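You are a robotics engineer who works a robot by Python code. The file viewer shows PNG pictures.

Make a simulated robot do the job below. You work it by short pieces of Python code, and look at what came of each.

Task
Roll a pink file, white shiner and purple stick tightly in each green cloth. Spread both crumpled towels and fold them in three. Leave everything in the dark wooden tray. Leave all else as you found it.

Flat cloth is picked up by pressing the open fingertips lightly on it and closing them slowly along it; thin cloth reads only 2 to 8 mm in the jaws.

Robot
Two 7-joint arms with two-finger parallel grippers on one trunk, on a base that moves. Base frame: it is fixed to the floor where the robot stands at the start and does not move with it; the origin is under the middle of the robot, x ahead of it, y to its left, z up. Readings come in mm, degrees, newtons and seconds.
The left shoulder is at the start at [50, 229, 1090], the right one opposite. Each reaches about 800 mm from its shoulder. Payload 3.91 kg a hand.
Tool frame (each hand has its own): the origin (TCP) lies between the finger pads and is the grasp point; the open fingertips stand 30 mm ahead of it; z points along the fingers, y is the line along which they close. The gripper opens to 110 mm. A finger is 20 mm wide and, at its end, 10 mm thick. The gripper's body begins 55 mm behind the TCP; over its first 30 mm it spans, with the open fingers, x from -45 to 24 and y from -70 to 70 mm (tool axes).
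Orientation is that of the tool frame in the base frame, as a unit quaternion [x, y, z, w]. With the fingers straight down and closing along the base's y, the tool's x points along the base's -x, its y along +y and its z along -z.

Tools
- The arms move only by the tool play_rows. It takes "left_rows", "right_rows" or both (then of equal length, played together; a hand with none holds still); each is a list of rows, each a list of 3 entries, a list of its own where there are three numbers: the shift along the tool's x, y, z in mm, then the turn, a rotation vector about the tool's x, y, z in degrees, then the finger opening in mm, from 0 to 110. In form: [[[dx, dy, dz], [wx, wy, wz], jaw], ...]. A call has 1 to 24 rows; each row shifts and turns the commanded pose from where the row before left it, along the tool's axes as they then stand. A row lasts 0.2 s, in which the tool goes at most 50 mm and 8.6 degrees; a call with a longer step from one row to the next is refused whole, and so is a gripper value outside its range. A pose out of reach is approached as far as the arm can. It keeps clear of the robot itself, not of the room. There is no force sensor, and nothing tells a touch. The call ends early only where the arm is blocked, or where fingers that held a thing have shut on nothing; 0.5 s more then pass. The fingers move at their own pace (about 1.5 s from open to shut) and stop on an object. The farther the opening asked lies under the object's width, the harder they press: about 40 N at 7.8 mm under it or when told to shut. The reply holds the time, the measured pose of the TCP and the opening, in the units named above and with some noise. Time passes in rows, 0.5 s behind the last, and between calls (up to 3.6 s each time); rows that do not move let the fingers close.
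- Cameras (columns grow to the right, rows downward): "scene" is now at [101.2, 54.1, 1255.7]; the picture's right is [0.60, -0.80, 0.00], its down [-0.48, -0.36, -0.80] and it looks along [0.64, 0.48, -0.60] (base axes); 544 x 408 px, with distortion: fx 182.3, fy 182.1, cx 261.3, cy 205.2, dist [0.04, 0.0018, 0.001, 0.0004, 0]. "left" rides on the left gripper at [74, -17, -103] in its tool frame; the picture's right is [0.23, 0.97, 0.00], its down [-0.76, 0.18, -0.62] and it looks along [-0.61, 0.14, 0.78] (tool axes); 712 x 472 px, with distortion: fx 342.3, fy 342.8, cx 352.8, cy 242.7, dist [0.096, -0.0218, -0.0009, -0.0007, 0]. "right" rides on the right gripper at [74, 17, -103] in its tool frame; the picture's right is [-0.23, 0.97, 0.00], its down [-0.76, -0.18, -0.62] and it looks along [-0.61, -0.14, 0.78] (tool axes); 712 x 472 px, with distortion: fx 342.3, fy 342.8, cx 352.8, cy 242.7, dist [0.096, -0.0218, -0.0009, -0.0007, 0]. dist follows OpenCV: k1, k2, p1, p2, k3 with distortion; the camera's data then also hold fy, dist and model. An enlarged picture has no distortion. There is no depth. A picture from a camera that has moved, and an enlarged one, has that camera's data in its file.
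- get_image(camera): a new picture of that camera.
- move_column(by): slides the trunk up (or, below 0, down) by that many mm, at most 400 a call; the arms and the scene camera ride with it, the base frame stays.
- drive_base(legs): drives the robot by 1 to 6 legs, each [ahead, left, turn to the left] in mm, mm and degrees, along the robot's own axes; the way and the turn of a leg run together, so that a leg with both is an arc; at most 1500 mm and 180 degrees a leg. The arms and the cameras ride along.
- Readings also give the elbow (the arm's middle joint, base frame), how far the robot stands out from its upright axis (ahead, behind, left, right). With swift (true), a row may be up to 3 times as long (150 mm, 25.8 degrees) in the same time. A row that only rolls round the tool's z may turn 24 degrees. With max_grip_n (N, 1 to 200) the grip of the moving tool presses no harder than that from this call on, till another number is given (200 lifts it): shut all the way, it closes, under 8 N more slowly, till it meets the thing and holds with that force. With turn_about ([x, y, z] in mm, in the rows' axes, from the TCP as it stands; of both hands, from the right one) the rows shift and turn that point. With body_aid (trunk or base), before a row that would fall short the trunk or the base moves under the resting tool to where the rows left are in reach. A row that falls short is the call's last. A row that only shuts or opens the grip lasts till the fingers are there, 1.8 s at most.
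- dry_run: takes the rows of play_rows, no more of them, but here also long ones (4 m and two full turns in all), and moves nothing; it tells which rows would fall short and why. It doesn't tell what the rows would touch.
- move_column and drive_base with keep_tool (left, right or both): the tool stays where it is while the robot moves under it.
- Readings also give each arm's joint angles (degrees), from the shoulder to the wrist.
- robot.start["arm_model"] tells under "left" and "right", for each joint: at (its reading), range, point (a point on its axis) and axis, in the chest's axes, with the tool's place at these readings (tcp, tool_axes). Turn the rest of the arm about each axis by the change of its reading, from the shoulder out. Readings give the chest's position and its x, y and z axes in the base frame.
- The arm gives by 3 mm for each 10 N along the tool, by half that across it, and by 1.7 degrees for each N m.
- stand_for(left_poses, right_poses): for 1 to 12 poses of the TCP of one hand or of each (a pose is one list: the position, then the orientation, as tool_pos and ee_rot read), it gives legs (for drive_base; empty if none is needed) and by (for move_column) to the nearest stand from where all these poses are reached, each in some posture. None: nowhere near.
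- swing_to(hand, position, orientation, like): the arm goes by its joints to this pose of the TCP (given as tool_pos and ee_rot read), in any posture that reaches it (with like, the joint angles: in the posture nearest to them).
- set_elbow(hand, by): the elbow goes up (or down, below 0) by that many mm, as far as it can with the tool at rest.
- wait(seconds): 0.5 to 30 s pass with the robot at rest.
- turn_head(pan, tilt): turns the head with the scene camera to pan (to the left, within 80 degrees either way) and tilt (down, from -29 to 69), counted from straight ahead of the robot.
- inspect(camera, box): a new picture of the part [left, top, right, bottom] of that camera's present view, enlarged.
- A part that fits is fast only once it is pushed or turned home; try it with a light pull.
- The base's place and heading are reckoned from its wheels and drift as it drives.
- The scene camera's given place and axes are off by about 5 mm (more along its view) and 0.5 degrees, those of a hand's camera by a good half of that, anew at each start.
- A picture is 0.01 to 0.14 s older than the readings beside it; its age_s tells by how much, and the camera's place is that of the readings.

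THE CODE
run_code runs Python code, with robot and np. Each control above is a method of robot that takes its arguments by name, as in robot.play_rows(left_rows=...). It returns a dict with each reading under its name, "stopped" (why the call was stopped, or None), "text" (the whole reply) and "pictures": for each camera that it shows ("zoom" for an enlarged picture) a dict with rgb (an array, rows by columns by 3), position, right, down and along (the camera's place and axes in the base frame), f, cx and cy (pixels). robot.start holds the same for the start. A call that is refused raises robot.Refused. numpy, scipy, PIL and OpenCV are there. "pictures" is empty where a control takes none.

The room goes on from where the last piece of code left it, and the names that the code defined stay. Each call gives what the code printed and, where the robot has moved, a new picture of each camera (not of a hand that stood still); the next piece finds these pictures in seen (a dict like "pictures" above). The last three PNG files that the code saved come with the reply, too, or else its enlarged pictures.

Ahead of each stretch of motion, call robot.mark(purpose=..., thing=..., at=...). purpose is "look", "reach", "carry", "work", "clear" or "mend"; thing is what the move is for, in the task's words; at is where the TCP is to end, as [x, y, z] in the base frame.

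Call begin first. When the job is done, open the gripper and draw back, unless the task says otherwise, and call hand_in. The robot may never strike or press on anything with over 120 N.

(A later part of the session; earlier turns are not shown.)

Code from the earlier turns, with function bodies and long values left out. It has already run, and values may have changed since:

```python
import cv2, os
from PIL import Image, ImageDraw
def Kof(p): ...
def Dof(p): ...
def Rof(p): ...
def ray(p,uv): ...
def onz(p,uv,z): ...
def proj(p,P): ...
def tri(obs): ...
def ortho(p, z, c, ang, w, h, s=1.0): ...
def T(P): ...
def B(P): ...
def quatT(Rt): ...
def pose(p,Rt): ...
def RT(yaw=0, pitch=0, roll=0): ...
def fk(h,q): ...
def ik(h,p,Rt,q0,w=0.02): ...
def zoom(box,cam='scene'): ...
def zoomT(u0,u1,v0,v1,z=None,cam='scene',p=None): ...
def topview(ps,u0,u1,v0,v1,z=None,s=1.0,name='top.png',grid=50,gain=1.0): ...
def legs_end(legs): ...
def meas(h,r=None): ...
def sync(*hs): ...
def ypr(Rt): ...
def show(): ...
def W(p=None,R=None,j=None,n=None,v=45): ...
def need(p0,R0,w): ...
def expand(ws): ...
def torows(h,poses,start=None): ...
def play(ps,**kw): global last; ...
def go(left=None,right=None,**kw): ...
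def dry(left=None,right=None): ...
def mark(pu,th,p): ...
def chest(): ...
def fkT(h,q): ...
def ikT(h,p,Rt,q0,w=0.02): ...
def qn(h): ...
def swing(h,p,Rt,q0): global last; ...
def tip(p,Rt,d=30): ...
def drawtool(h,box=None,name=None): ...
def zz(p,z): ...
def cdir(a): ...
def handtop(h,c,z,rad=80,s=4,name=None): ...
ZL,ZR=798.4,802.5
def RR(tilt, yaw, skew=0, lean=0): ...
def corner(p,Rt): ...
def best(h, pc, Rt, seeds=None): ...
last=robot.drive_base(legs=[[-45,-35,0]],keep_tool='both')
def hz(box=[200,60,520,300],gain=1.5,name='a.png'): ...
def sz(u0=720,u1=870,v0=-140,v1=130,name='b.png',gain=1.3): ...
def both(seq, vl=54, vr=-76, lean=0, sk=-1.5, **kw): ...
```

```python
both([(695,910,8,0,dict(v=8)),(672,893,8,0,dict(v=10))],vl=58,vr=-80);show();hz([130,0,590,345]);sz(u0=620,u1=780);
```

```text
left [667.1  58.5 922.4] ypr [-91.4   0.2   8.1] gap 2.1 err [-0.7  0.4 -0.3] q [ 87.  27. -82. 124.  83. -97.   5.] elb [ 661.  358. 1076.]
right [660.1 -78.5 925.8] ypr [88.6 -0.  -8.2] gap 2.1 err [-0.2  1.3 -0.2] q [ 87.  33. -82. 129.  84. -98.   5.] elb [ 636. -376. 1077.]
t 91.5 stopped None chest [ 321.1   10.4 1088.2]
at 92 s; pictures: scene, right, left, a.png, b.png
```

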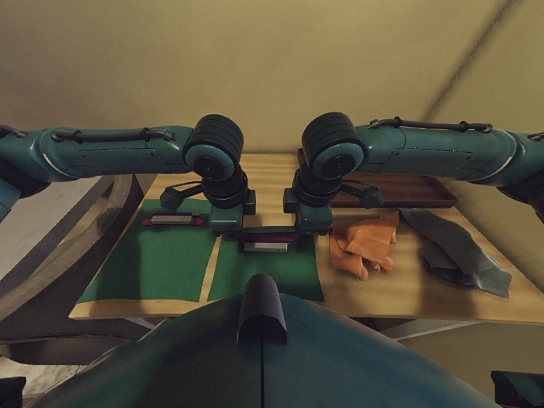

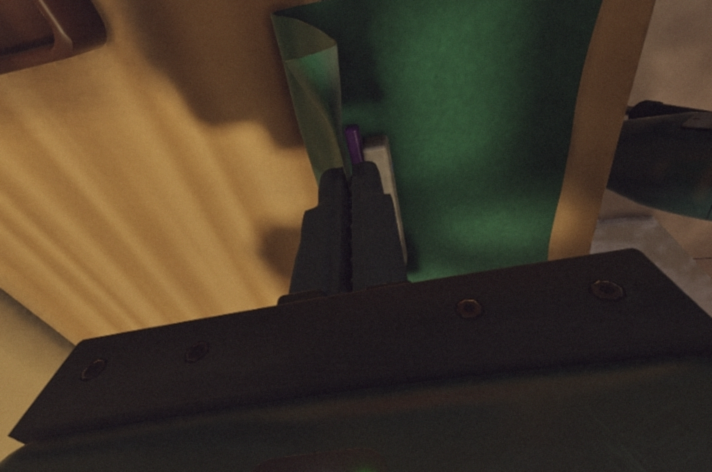

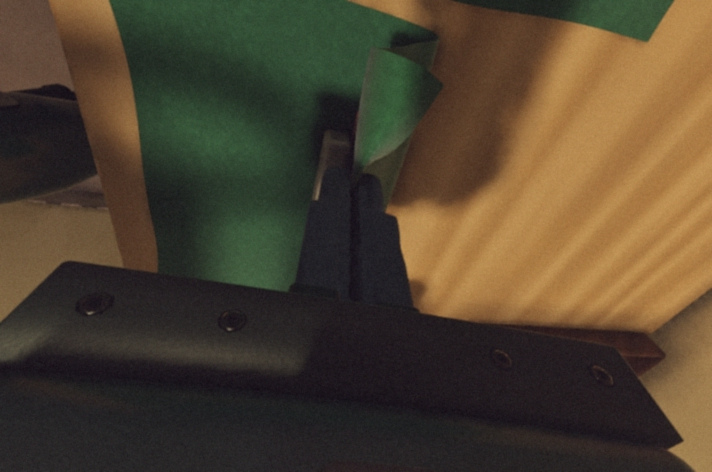

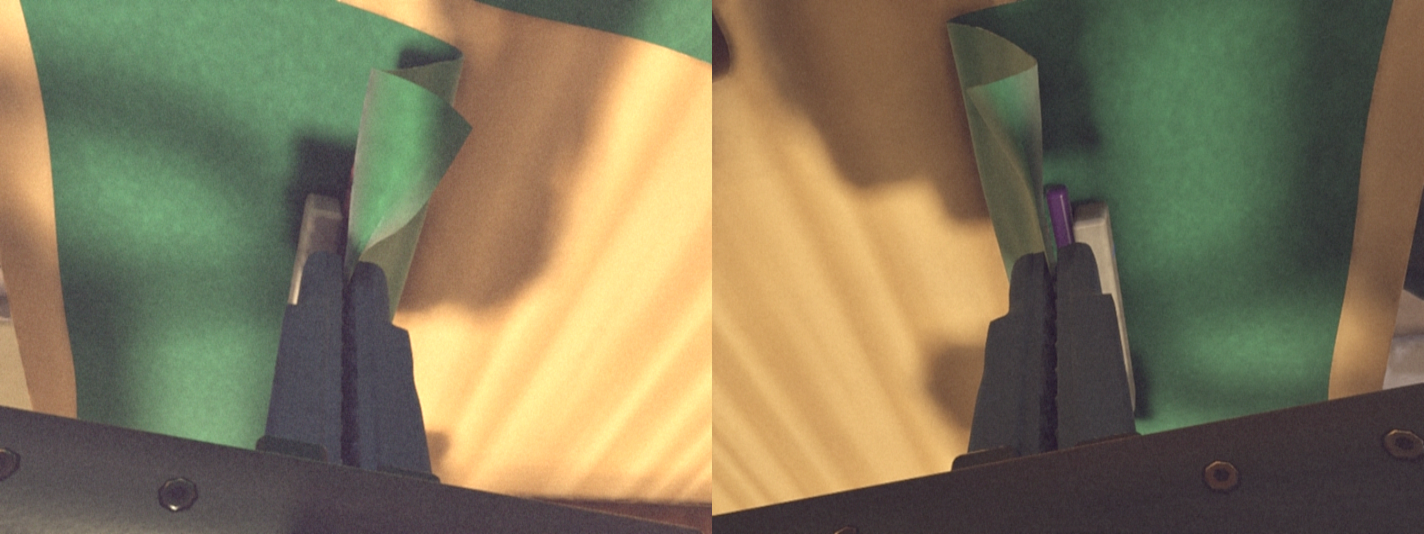

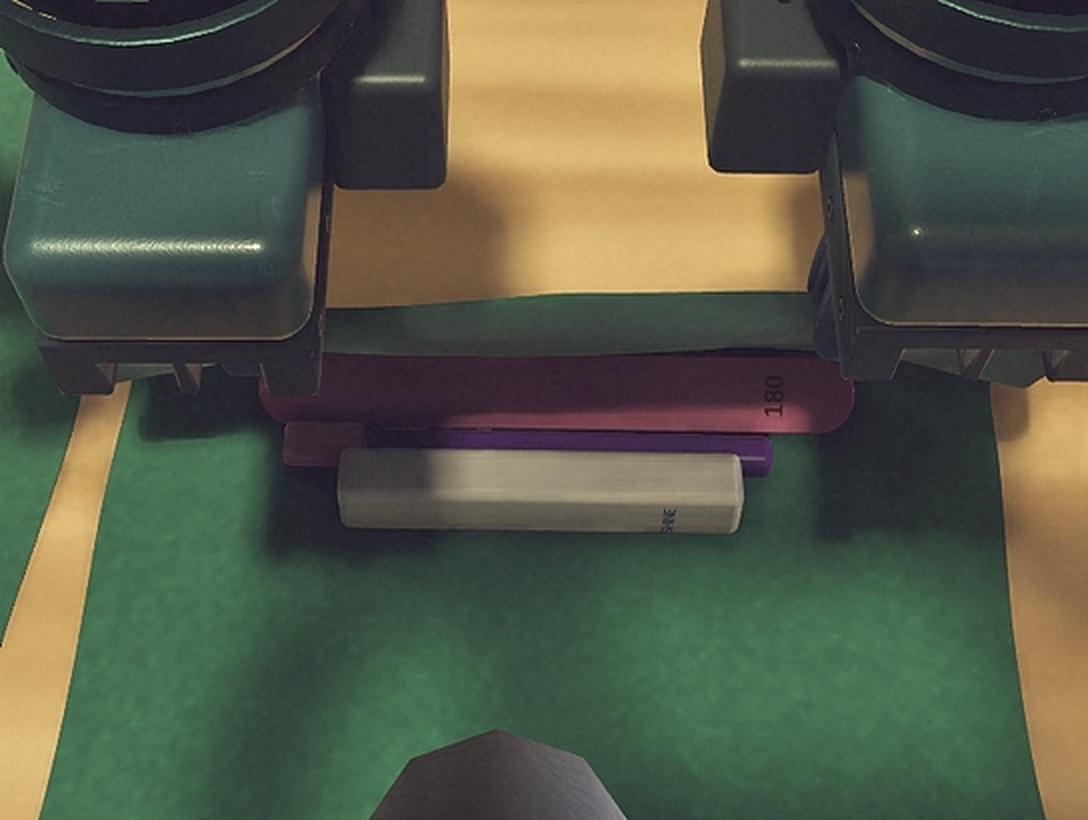

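```python
zb=zoomT(620,780,-140,130)
topview([zb],600,800,-160,140,z=810,s=4,grid=20,gain=1.6);
Image.fromarray(np.hstack([handtop('left',[660,50],ZL+2,130,2.5),handtop('right',[660,-70],ZR+2,130,2.5)])).point(lambda x:min(255,255*(x/200)**0.8)).save('a.png')
```

```text
at 92 s; pictures: top.png, a.png
```

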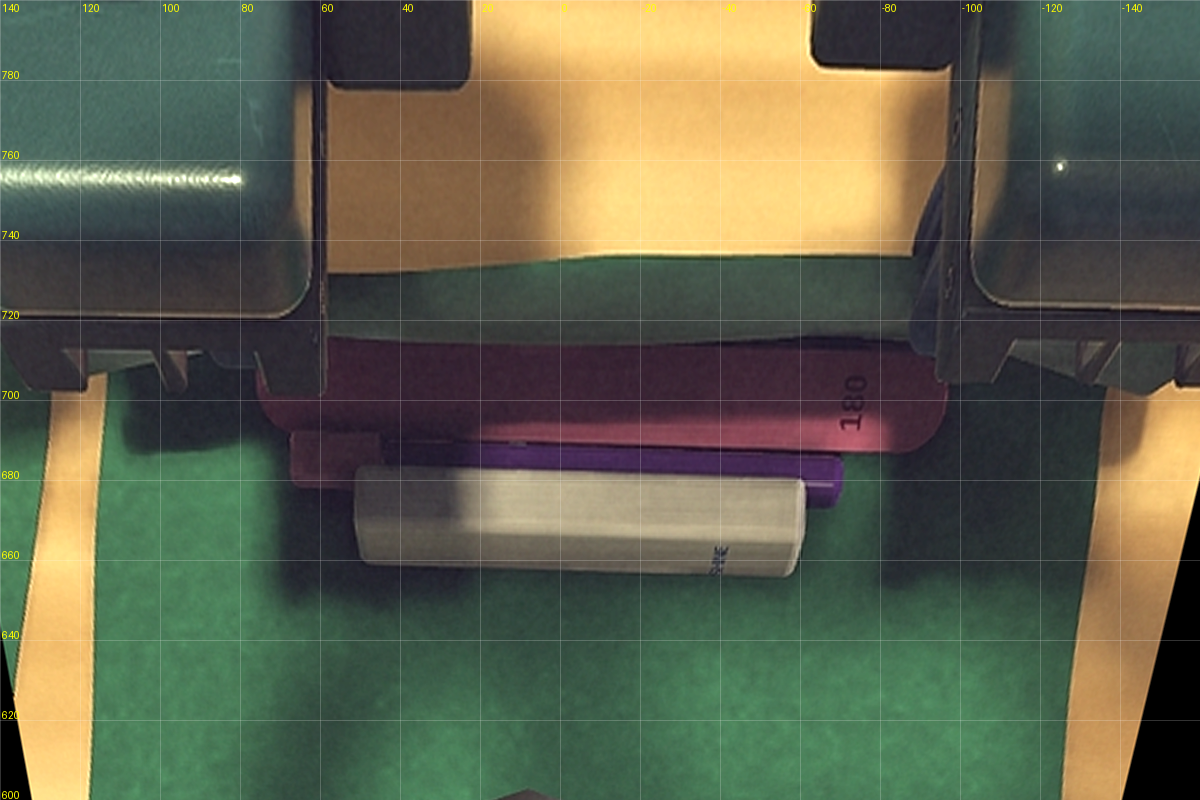

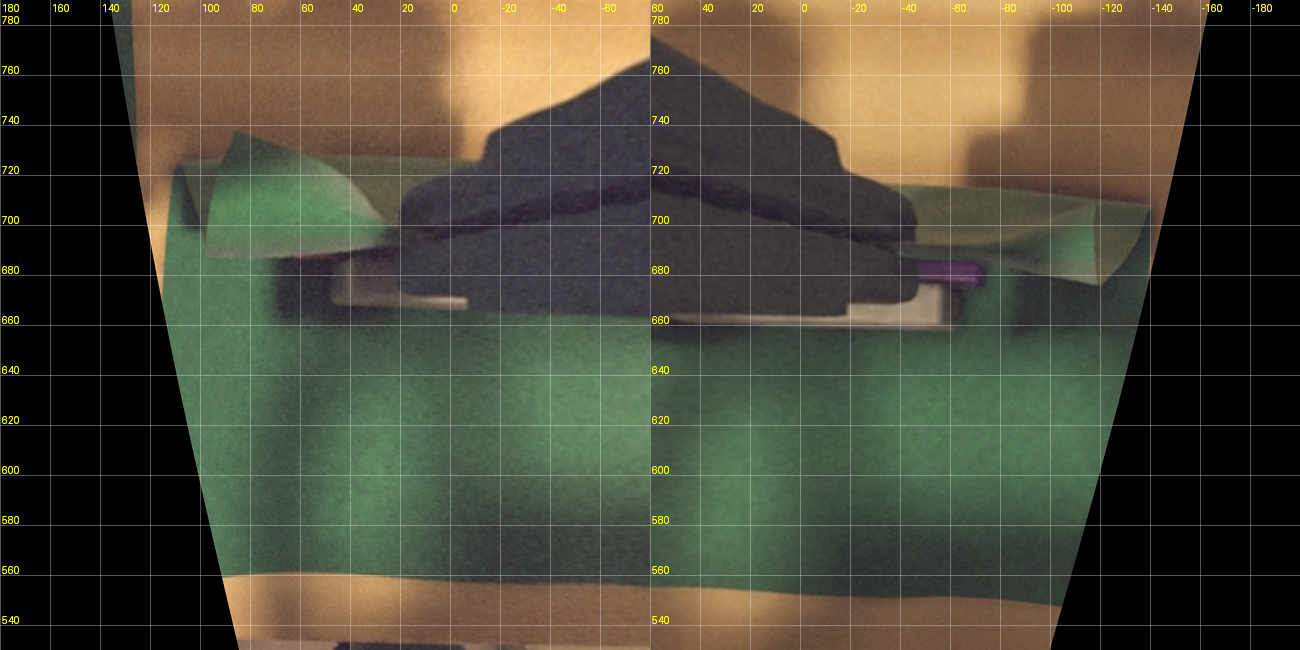

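```python
mark('mend','green cloth (right), lay the flap back',[870,-11,850])
both([(720,890,5,0,dict(v=25)),(780,858,-3,0,dict(v=25)),(822,820,-10,0,dict(v=20)),(838,809,-12,0,dict(v=12))],vl=56,vr=-78)
both([(840,809,-12,16,dict(n=2)),(875,814,-8,16,dict(v=15)),(860,860,0,40,dict(v=30))],vl=56,vr=-78);show()
zb=sz(u0=640,u1=890)
topview([zb],600,900,-160,140,z=803,s=3.5,grid=20,gain=1.4);
```

```text
left [860.2  56.5 889.9] ypr [-91.5  -0.    0. ] gap 40.0 err [ 0.2  0.5 -0.1] q [ 86.  15. -85.  71.  85. -92. -35.] elb [ 678.  295. 1069.]
right [851.6 -77.2 893.1] ypr [88.5 -0.  -0.4] gap 40.0 err [-0.9  0.8 -0.2] q [ 85.  20. -84.  77.  84. -93. -33.] elb [ 664. -312. 1068.]
t 96.0 stopped None chest [ 321.4   10.3 1089.7]
at 96 s; pictures: scene, right, left, b.png, top.png
```

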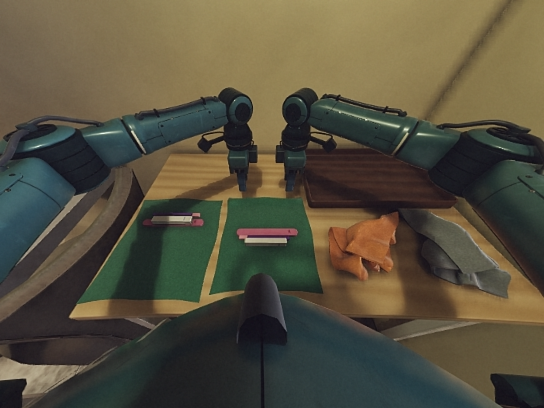

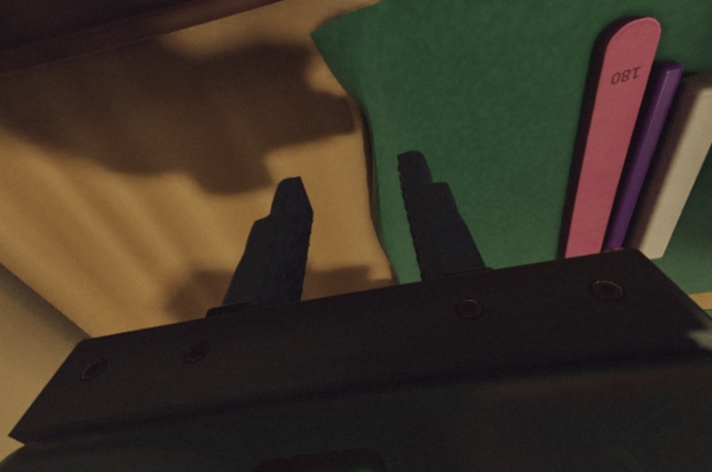

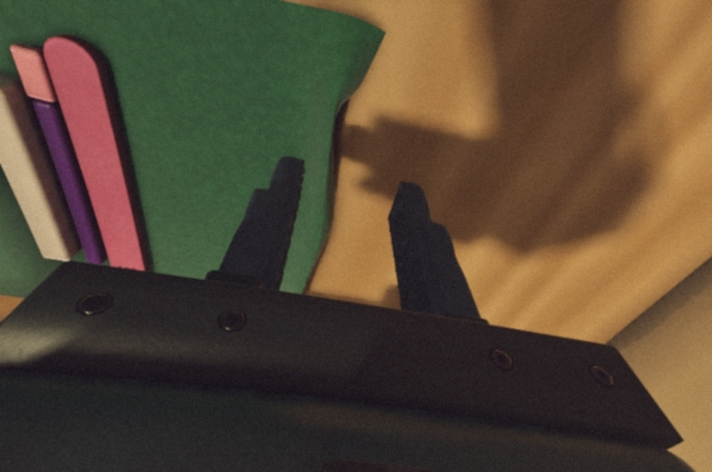

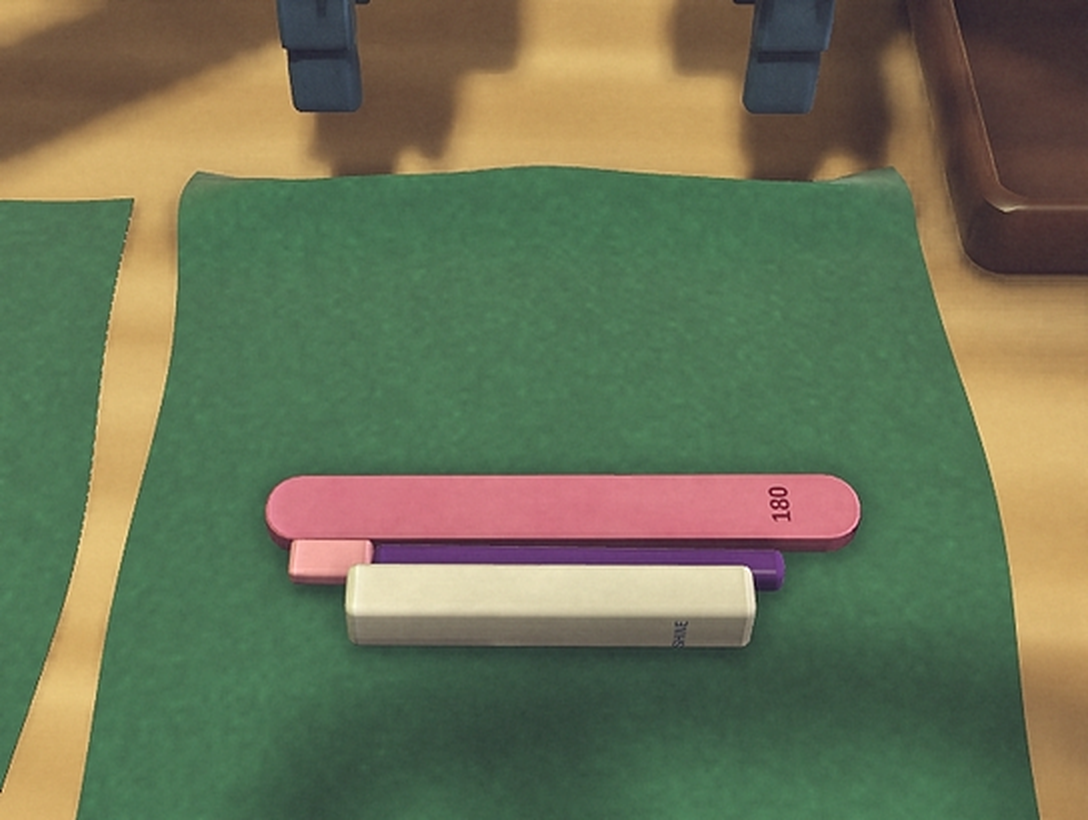

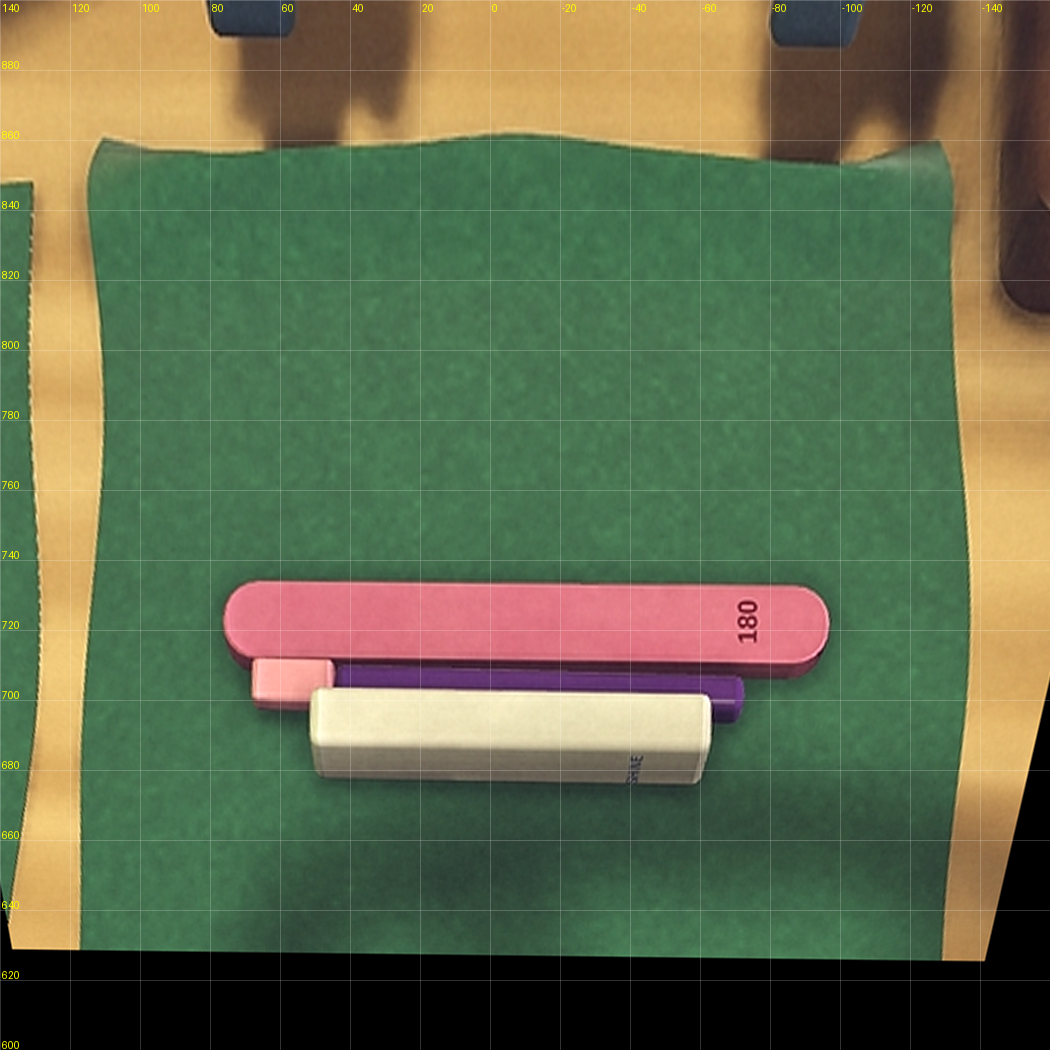

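```python
ims=[cv2.resize(zoom(b,h)['rgb'],(712,712)) for h,b in(('left',[220,0,500,280]),('right',[230,0,510,280]))]
Image.fromarray((255*np.clip(np.hstack(ims)/255.*1.6,0,1)**0.8).astype('u1')).save('a.png')
zb=sz(u0=520,u1=640,v0=-160,v1=160)
topview([zb],500,660,-160,160,z=801,s=3.5,grid=20,gain=1.4);
```

```text
at 96 s; pictures: a.png, b.png, top.png
```

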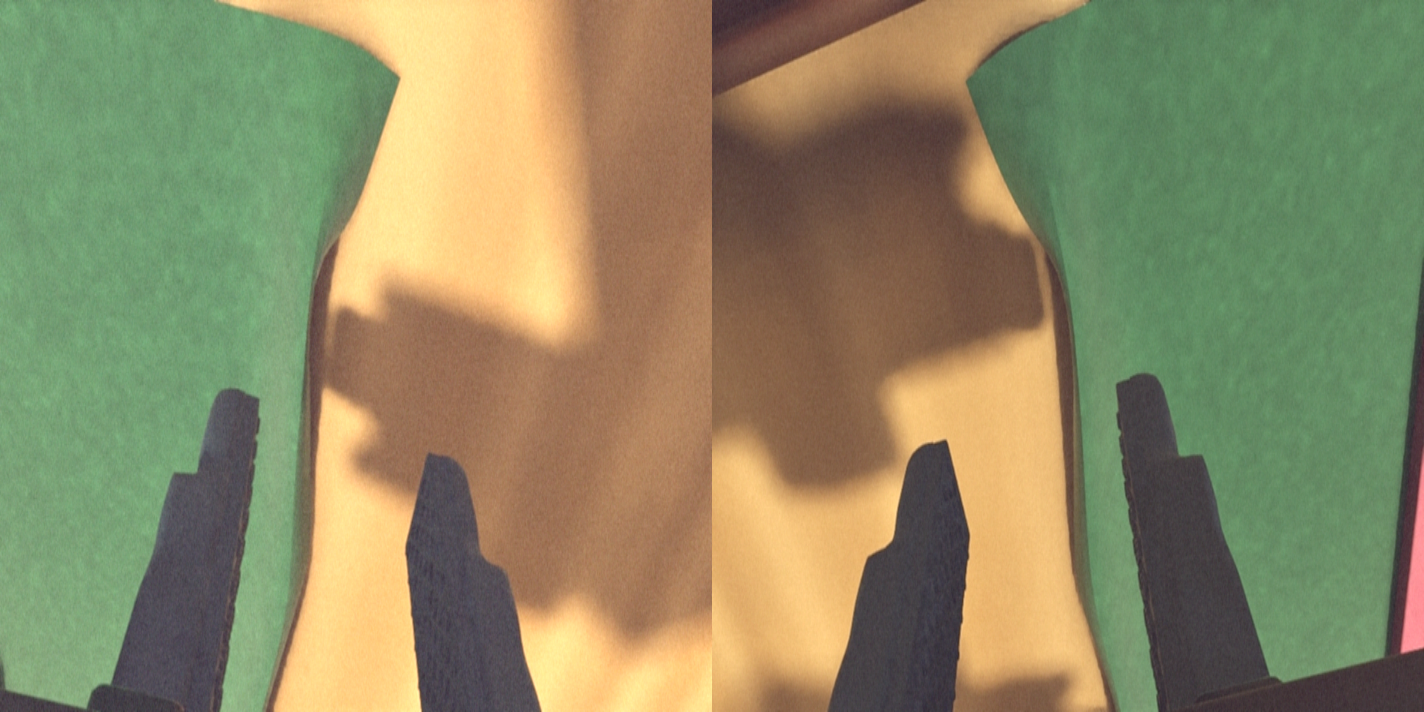

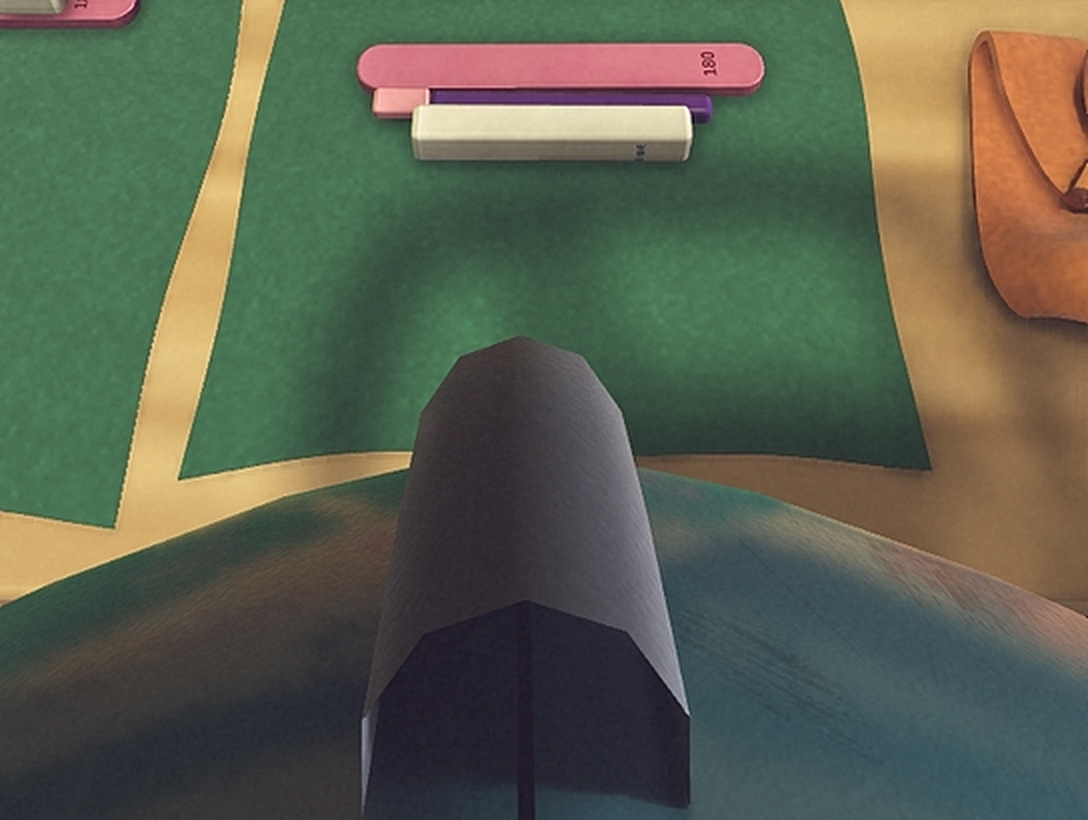

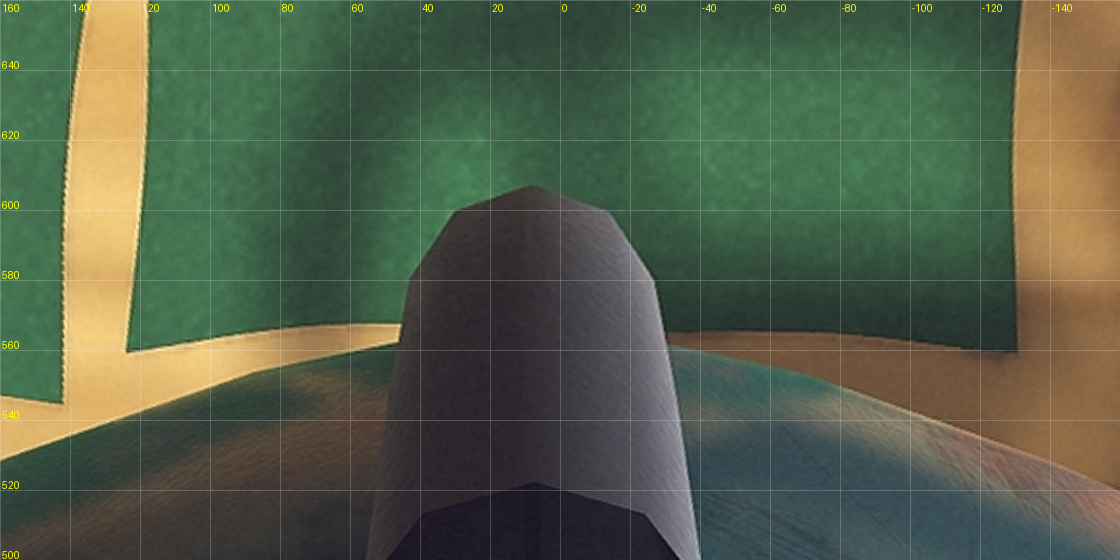

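```python
Rr=RT(89.5);Rl=RT(-90.5)
mark('mend','pink file (right cloth)',tip([717,-85,805],Rr))
go(right=[W(tip([730,-85,850],Rr),Rr,36),W(tip([717,-85,826],Rr),v=25)]);show()
handtop('right',[717,-70],ZR+7,60,6,'a.png');
```

```text
left [860.2  56.5 889.6] ypr [-91.5   0.1  -0.1] gap 40.0 err [ 0.2  0.5 -0.4] q [ 86.  15. -85.  71.  85. -92. -35.] elb [ 678.  295. 1069.]
right [716.6 -84.2 856.2] ypr [89.5  0.1 -0.2] gap 36.1 err [-0.4  0.8  0.2] q [ 80.  33. -86. 112.  81. -91. -12.] elb [ 633. -374. 1043.]
t 97.5 stopped None chest [ 321.3   10.4 1090.2]
at 97 s; pictures: scene, right, a.png
```

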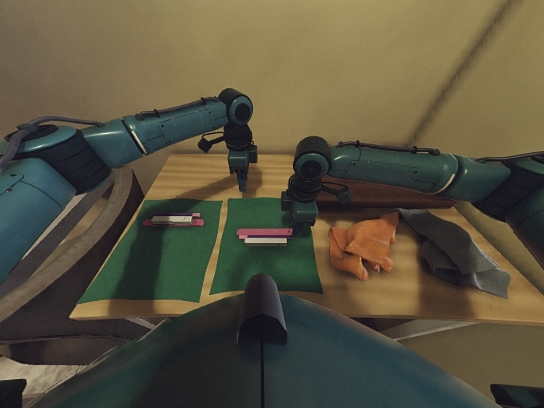

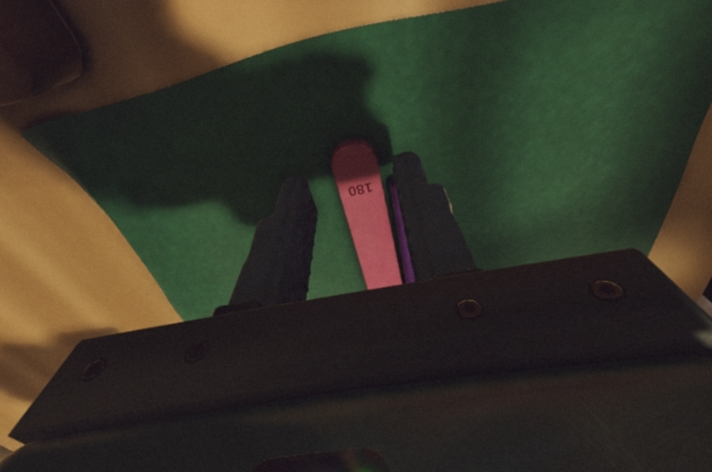

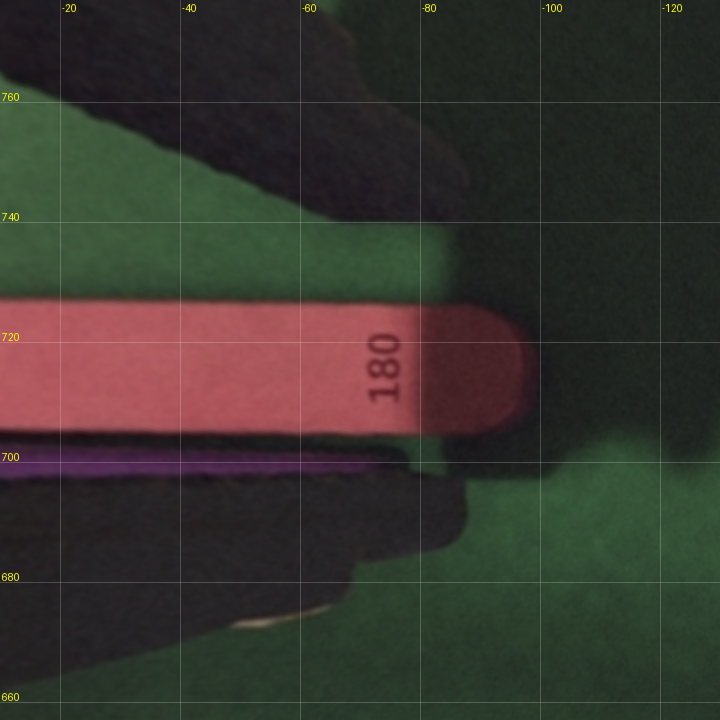

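```python
go(right=[W(tip([715.7,-87,805],Rr),v=12),W(j=0)],max_grip_n=25);show()
if last['right_finger_gap']>18:
    Rr2=RT(88.7)
    go(right=[W(tip([720,-87,818],Rr),v=10),W(tip([767,-87,818],Rr2),Rr2,v=20),W(tip([770,-87,806],Rr2),v=8),W(j=34,n=2),W(tip([772,-90,835],Rr2),v=30)])
    mark('mend','white shiner and purple stick (right cloth)',tip([694,-3,802],Rl))
    go([W(tip([800,50,860],Rl)),W(tip([705,0,855],Rl),Rl,44),W(tip([694,-3,835],Rl),v=20)],[W(tip([800,-120,865],Rr2)),W(tip([830,-128,870],Rr2),j=41)]);show()
    handtop('left',[730,0],ZL+10,80,5,'a.png');sz(u0=640,u1=890)
```

```text
left [860.2  56.5 889.5] ypr [-91.5   0.1  -0.1] gap 40.0 err [ 0.2  0.5 -0.5] q [ 86.  15. -85.  71.  85. -92. -35.] elb [ 678.  295. 1069.]
right [715.4 -86.2 834.5] ypr [89.5  0.2 -0.1] gap 21.1 err [-0.3  0.8 -0.5] q [ 77.  33. -88. 111.  78. -89. -12.] elb [ 630. -376. 1032.]
t 99.3 stopped None chest [ 321.3   10.4 1090.2]
left [693.6  -2.  865. ] ypr [-90.5  -0.1  -0.2] gap 44.2 err [-0.4  1.   0. ] q [ 81.  15. -87. 105.  82. -93.  -0.] elb [ 676.  297. 1045.]
right [ 829.7 -127.1  900. ] ypr [88.9 -0.1  0.1] gap 41.1 err [-0.3  0.9  0. ] q [ 85.  30. -83.  87.  86. -94. -34.] elb [ 644. -362. 1069.]
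t 103.8 stopped None chest [ 320.9   10.6 1090.6]
at 104 s; pictures: scene, right, left, a.png, b.png
```

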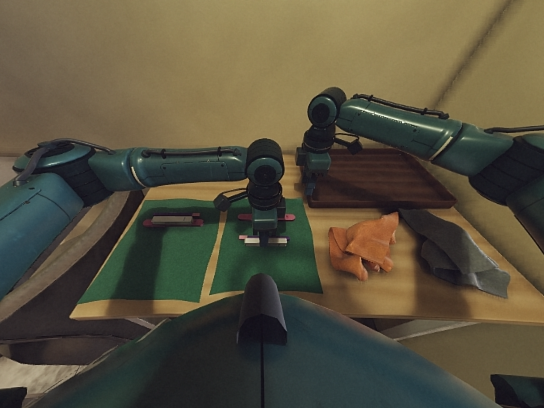

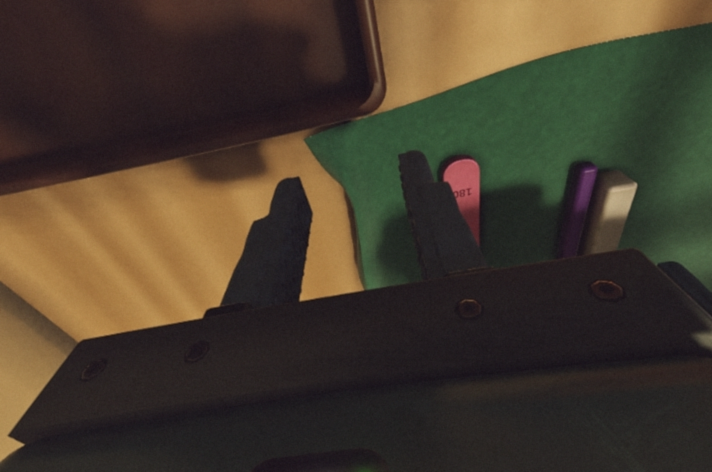

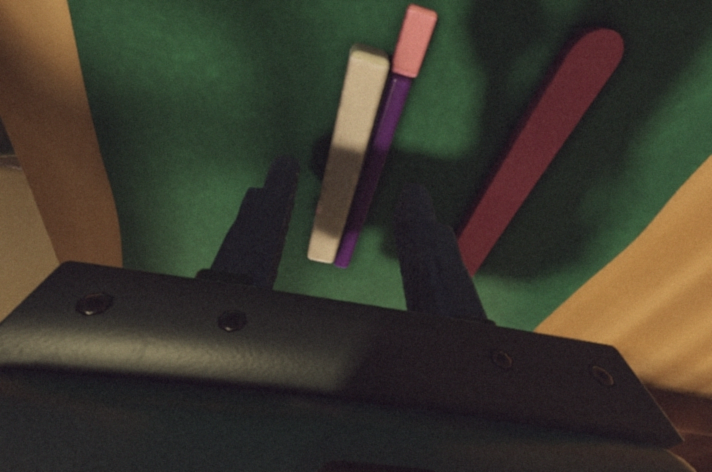

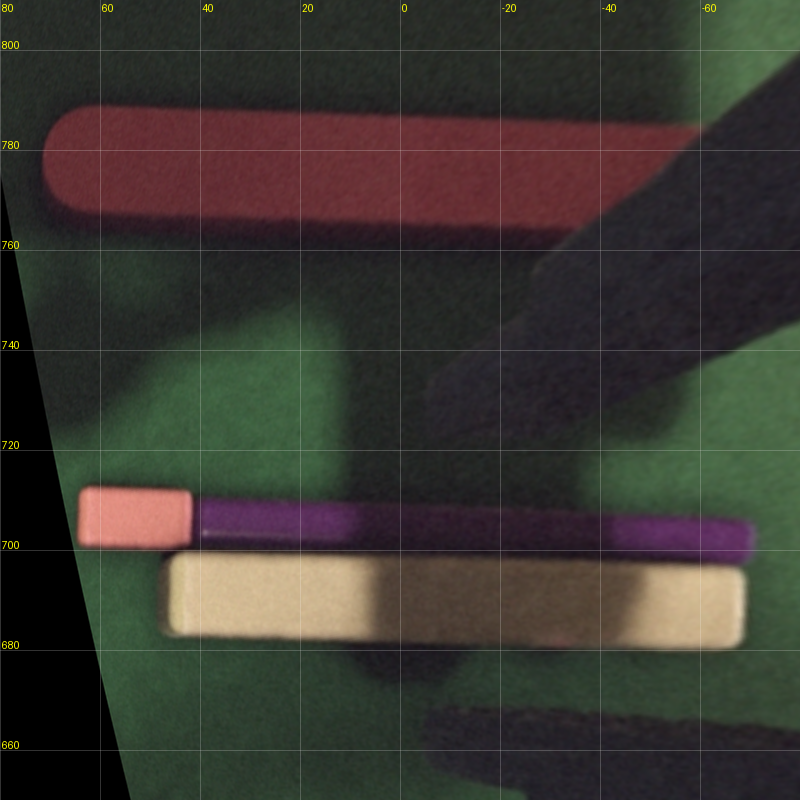

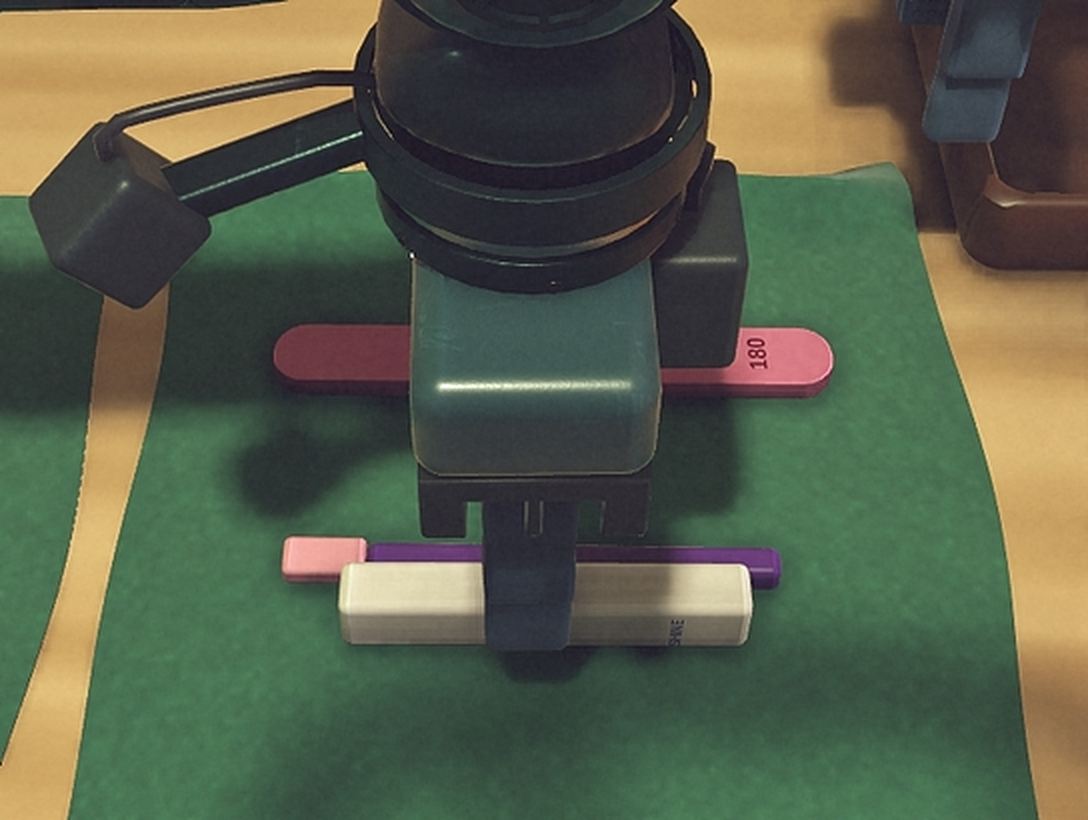

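```python
Rl=RT(-91.5)
go([W(tip([695.5,-4,802],Rl),Rl,v=15),W(j=0)],max_grip_n=15);show()
if last['left_finger_gap']>22:
    go([W(tip([700,-4,820],Rl),v=10),W(tip([772,-9,820],Rl),v=25),W(tip([776.5,-9,810.5],Rl),v=6)]);show()
    sz(u0=700,u1=890);hz()
```

```text
left [695.   -3.  832.5] ypr [-91.6  -0.1  -0.2] gap 25.7 err [-0.5  1.   0.5] q [ 78.  15. -90. 104.  78. -90.  -2.] elb [ 672.  296. 1027.]
right [ 829.6 -127.3  900. ] ypr [88.9 -0.1  0.1] gap 41.1 err [-0.4  0.7  0. ] q [ 85.  30. -83.  87.  86. -94. -34.] elb [ 644. -362. 1069.]
t 109.8 stopped None chest [ 320.9   10.6 1090.6]
left [776.5  -7.7 840.1] ypr [-91.6  -0.    0.3] gap 25.7 err [ 0.   1.3 -0.4] q [ 80.  11. -88.  85.  80. -89. -17.] elb [ 678.  276. 1039.]
right [ 829.7 -127.2  900.1] ypr [88.9 -0.1  0.1] gap 41.1 err [-0.3  0.8  0.1] q [ 85.  30. -83.  87.  86. -95. -34.] elb [ 644. -362. 1068.]
t 111.7 stopped None chest [ 321.1   10.4 1090. ]
at 113 s; pictures: scene, left, b.png, a.png
```

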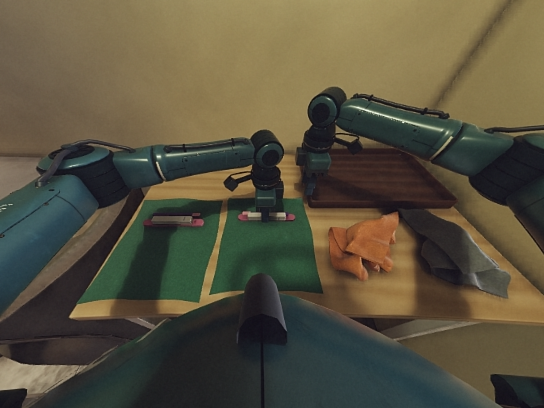

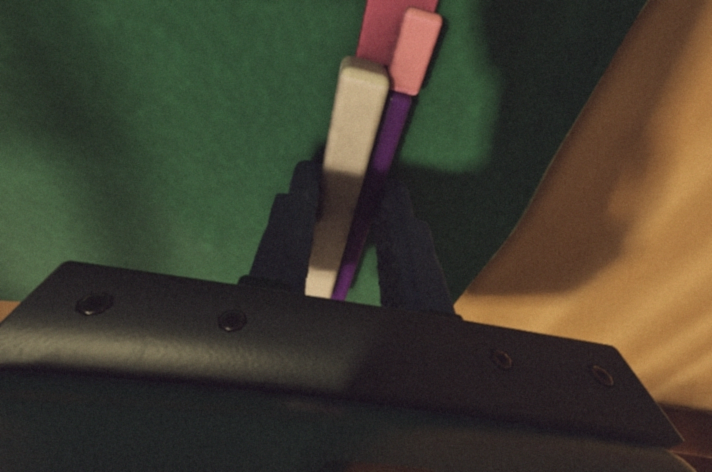

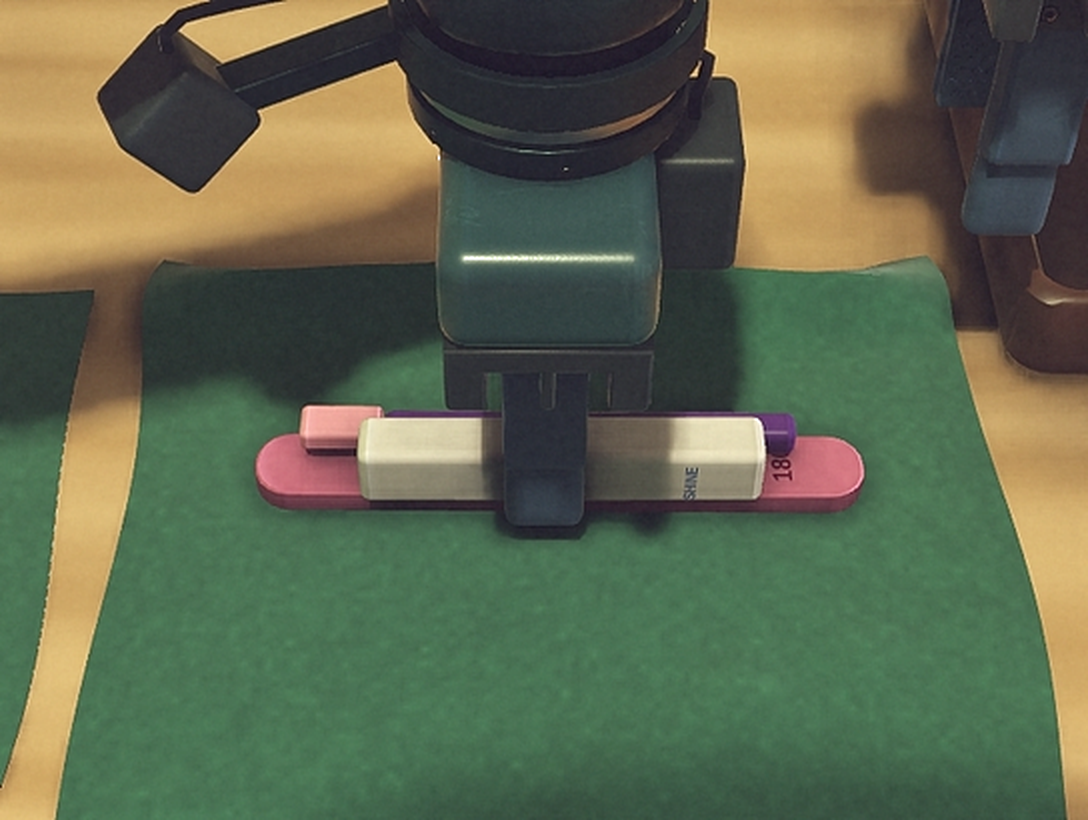

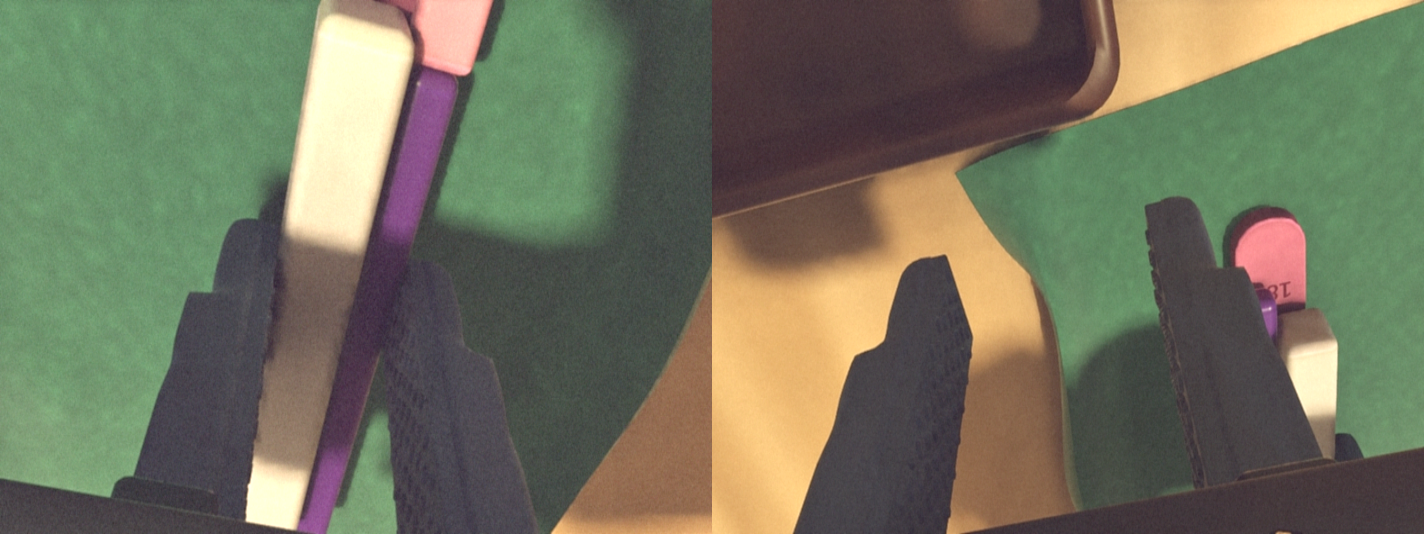

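```python
go([W(tip([776.3,-9,809.5],Rl)),W(j=36,n=2),W(tip([778,-6,845],Rl),v=25)])
mark('reach','green cloth (right), far edge',[850,-11,830])
Rr=RT(88.5)
go([W(tip([830,55,845],Rl)),W(tip([850,63,824],Rl),v=25)],[W(tip([838,-95,850],Rr),Rr,36),W(tip([842,-84,828],Rr),v=25)]);show()
Image.fromarray(np.hstack([handtop('left',[825,50],ZL+3,75,4.5),handtop('right',[825,-70],ZR+3,75,4.5)])).point(lambda x:min(255,255*(x/200)**0.8)).save('a.png')
```

```text
left [849.8  63.9 853.5] ypr [-91.7  -0.1  -0.2] gap 35.6 err [-0.2  0.9 -0.5] q [ 83.  17. -87.  74.  83. -89. -34.] elb [ 674.  307. 1052.]
right [841.5 -83.1 857.7] ypr [88.5 -0.   0.3] gap 35.9 err [-0.5  0.9 -0.3] q [ 82.  22. -86.  80.  83. -90. -32.] elb [ 659. -321. 1051.]
t 117.5 stopped None chest [ 321.1   10.5 1090.3]
at 118 s; pictures: scene, right, left, a.png
```

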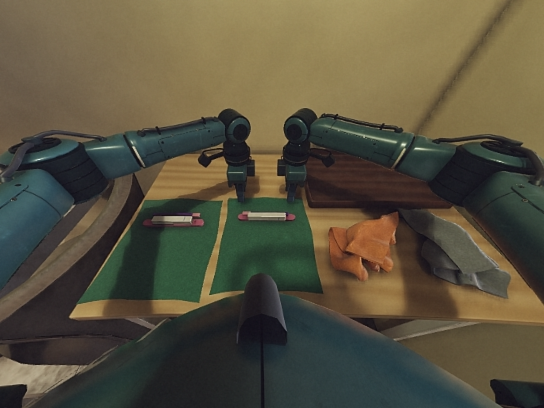

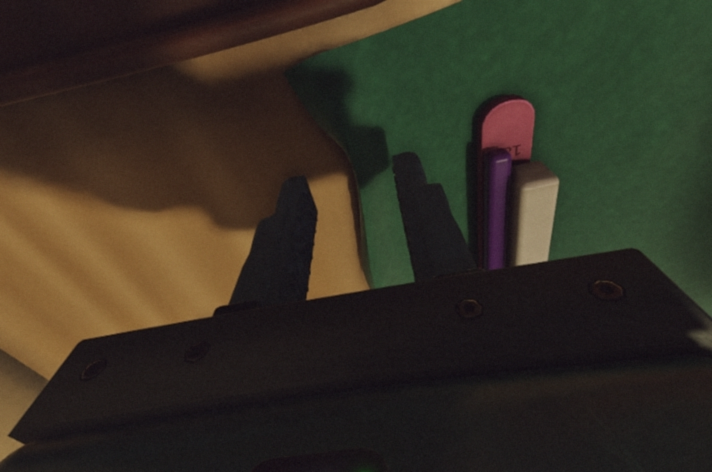

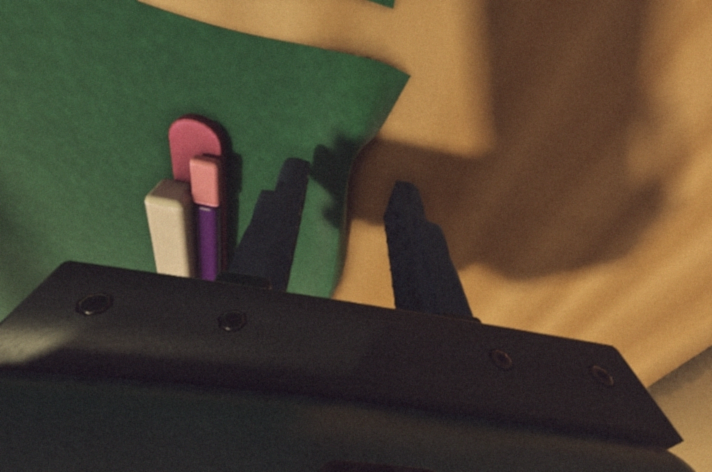

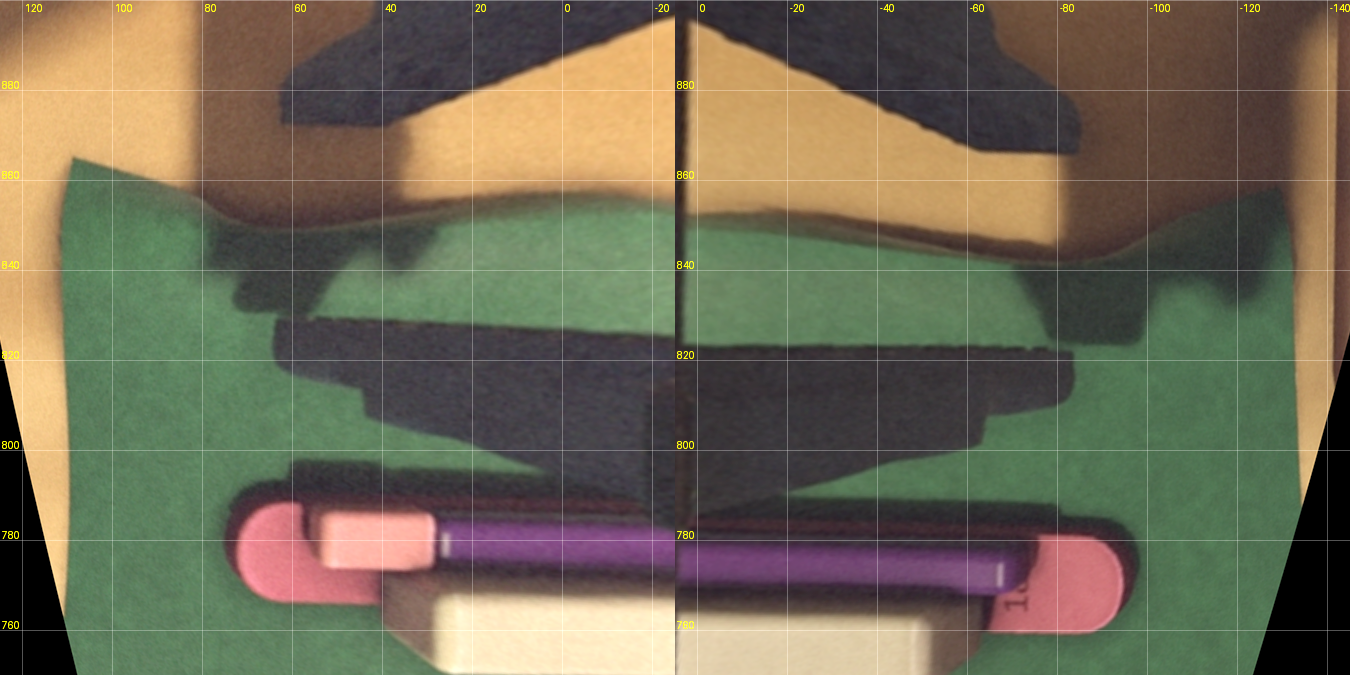

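```python
go([W(tip([846,63,807],Rl),j=26,v=15),W(tip([846,63,799],Rl),v=5)],[W(tip([838,-84,810],Rr),j=26,v=15),W(tip([838,-84,802.3],Rr),v=5)]);hz(name='c.png')
mark('work','green cloth (right), pinch the edge',[840,-11,830])
go([W(tip([846-5*k/5,63,799],Rl),j=26-26*k/5) for k in range(1,6)]+[W(j=0,n=2)],
   [W(tip([838-5*k/5,-84,802.3],Rr),j=26-26*k/5) for k in range(1,6)]+[W(j=0,n=2)],max_grip_n=20);show();hz()
```

```text
left [841.1  64.7 829.5] ypr [-91.5   0.   -0.3] gap 2.1 err [0.1 1.7 0.5] q [ 80.  18. -88.  76.  81. -87. -32.] elb [ 671.  311. 1039.]
right [833.  -83.7 832.6] ypr [88.5  0.1  0.1] gap 2.1 err [0.  0.3 0.3] q [ 80.  23. -87.  81.  81. -88. -31.] elb [ 656. -326. 1038.]
t 120.6 stopped None chest [ 321.1   10.4 1090.2]
at 121 s; pictures: scene, right, left, c.png, a.png
```

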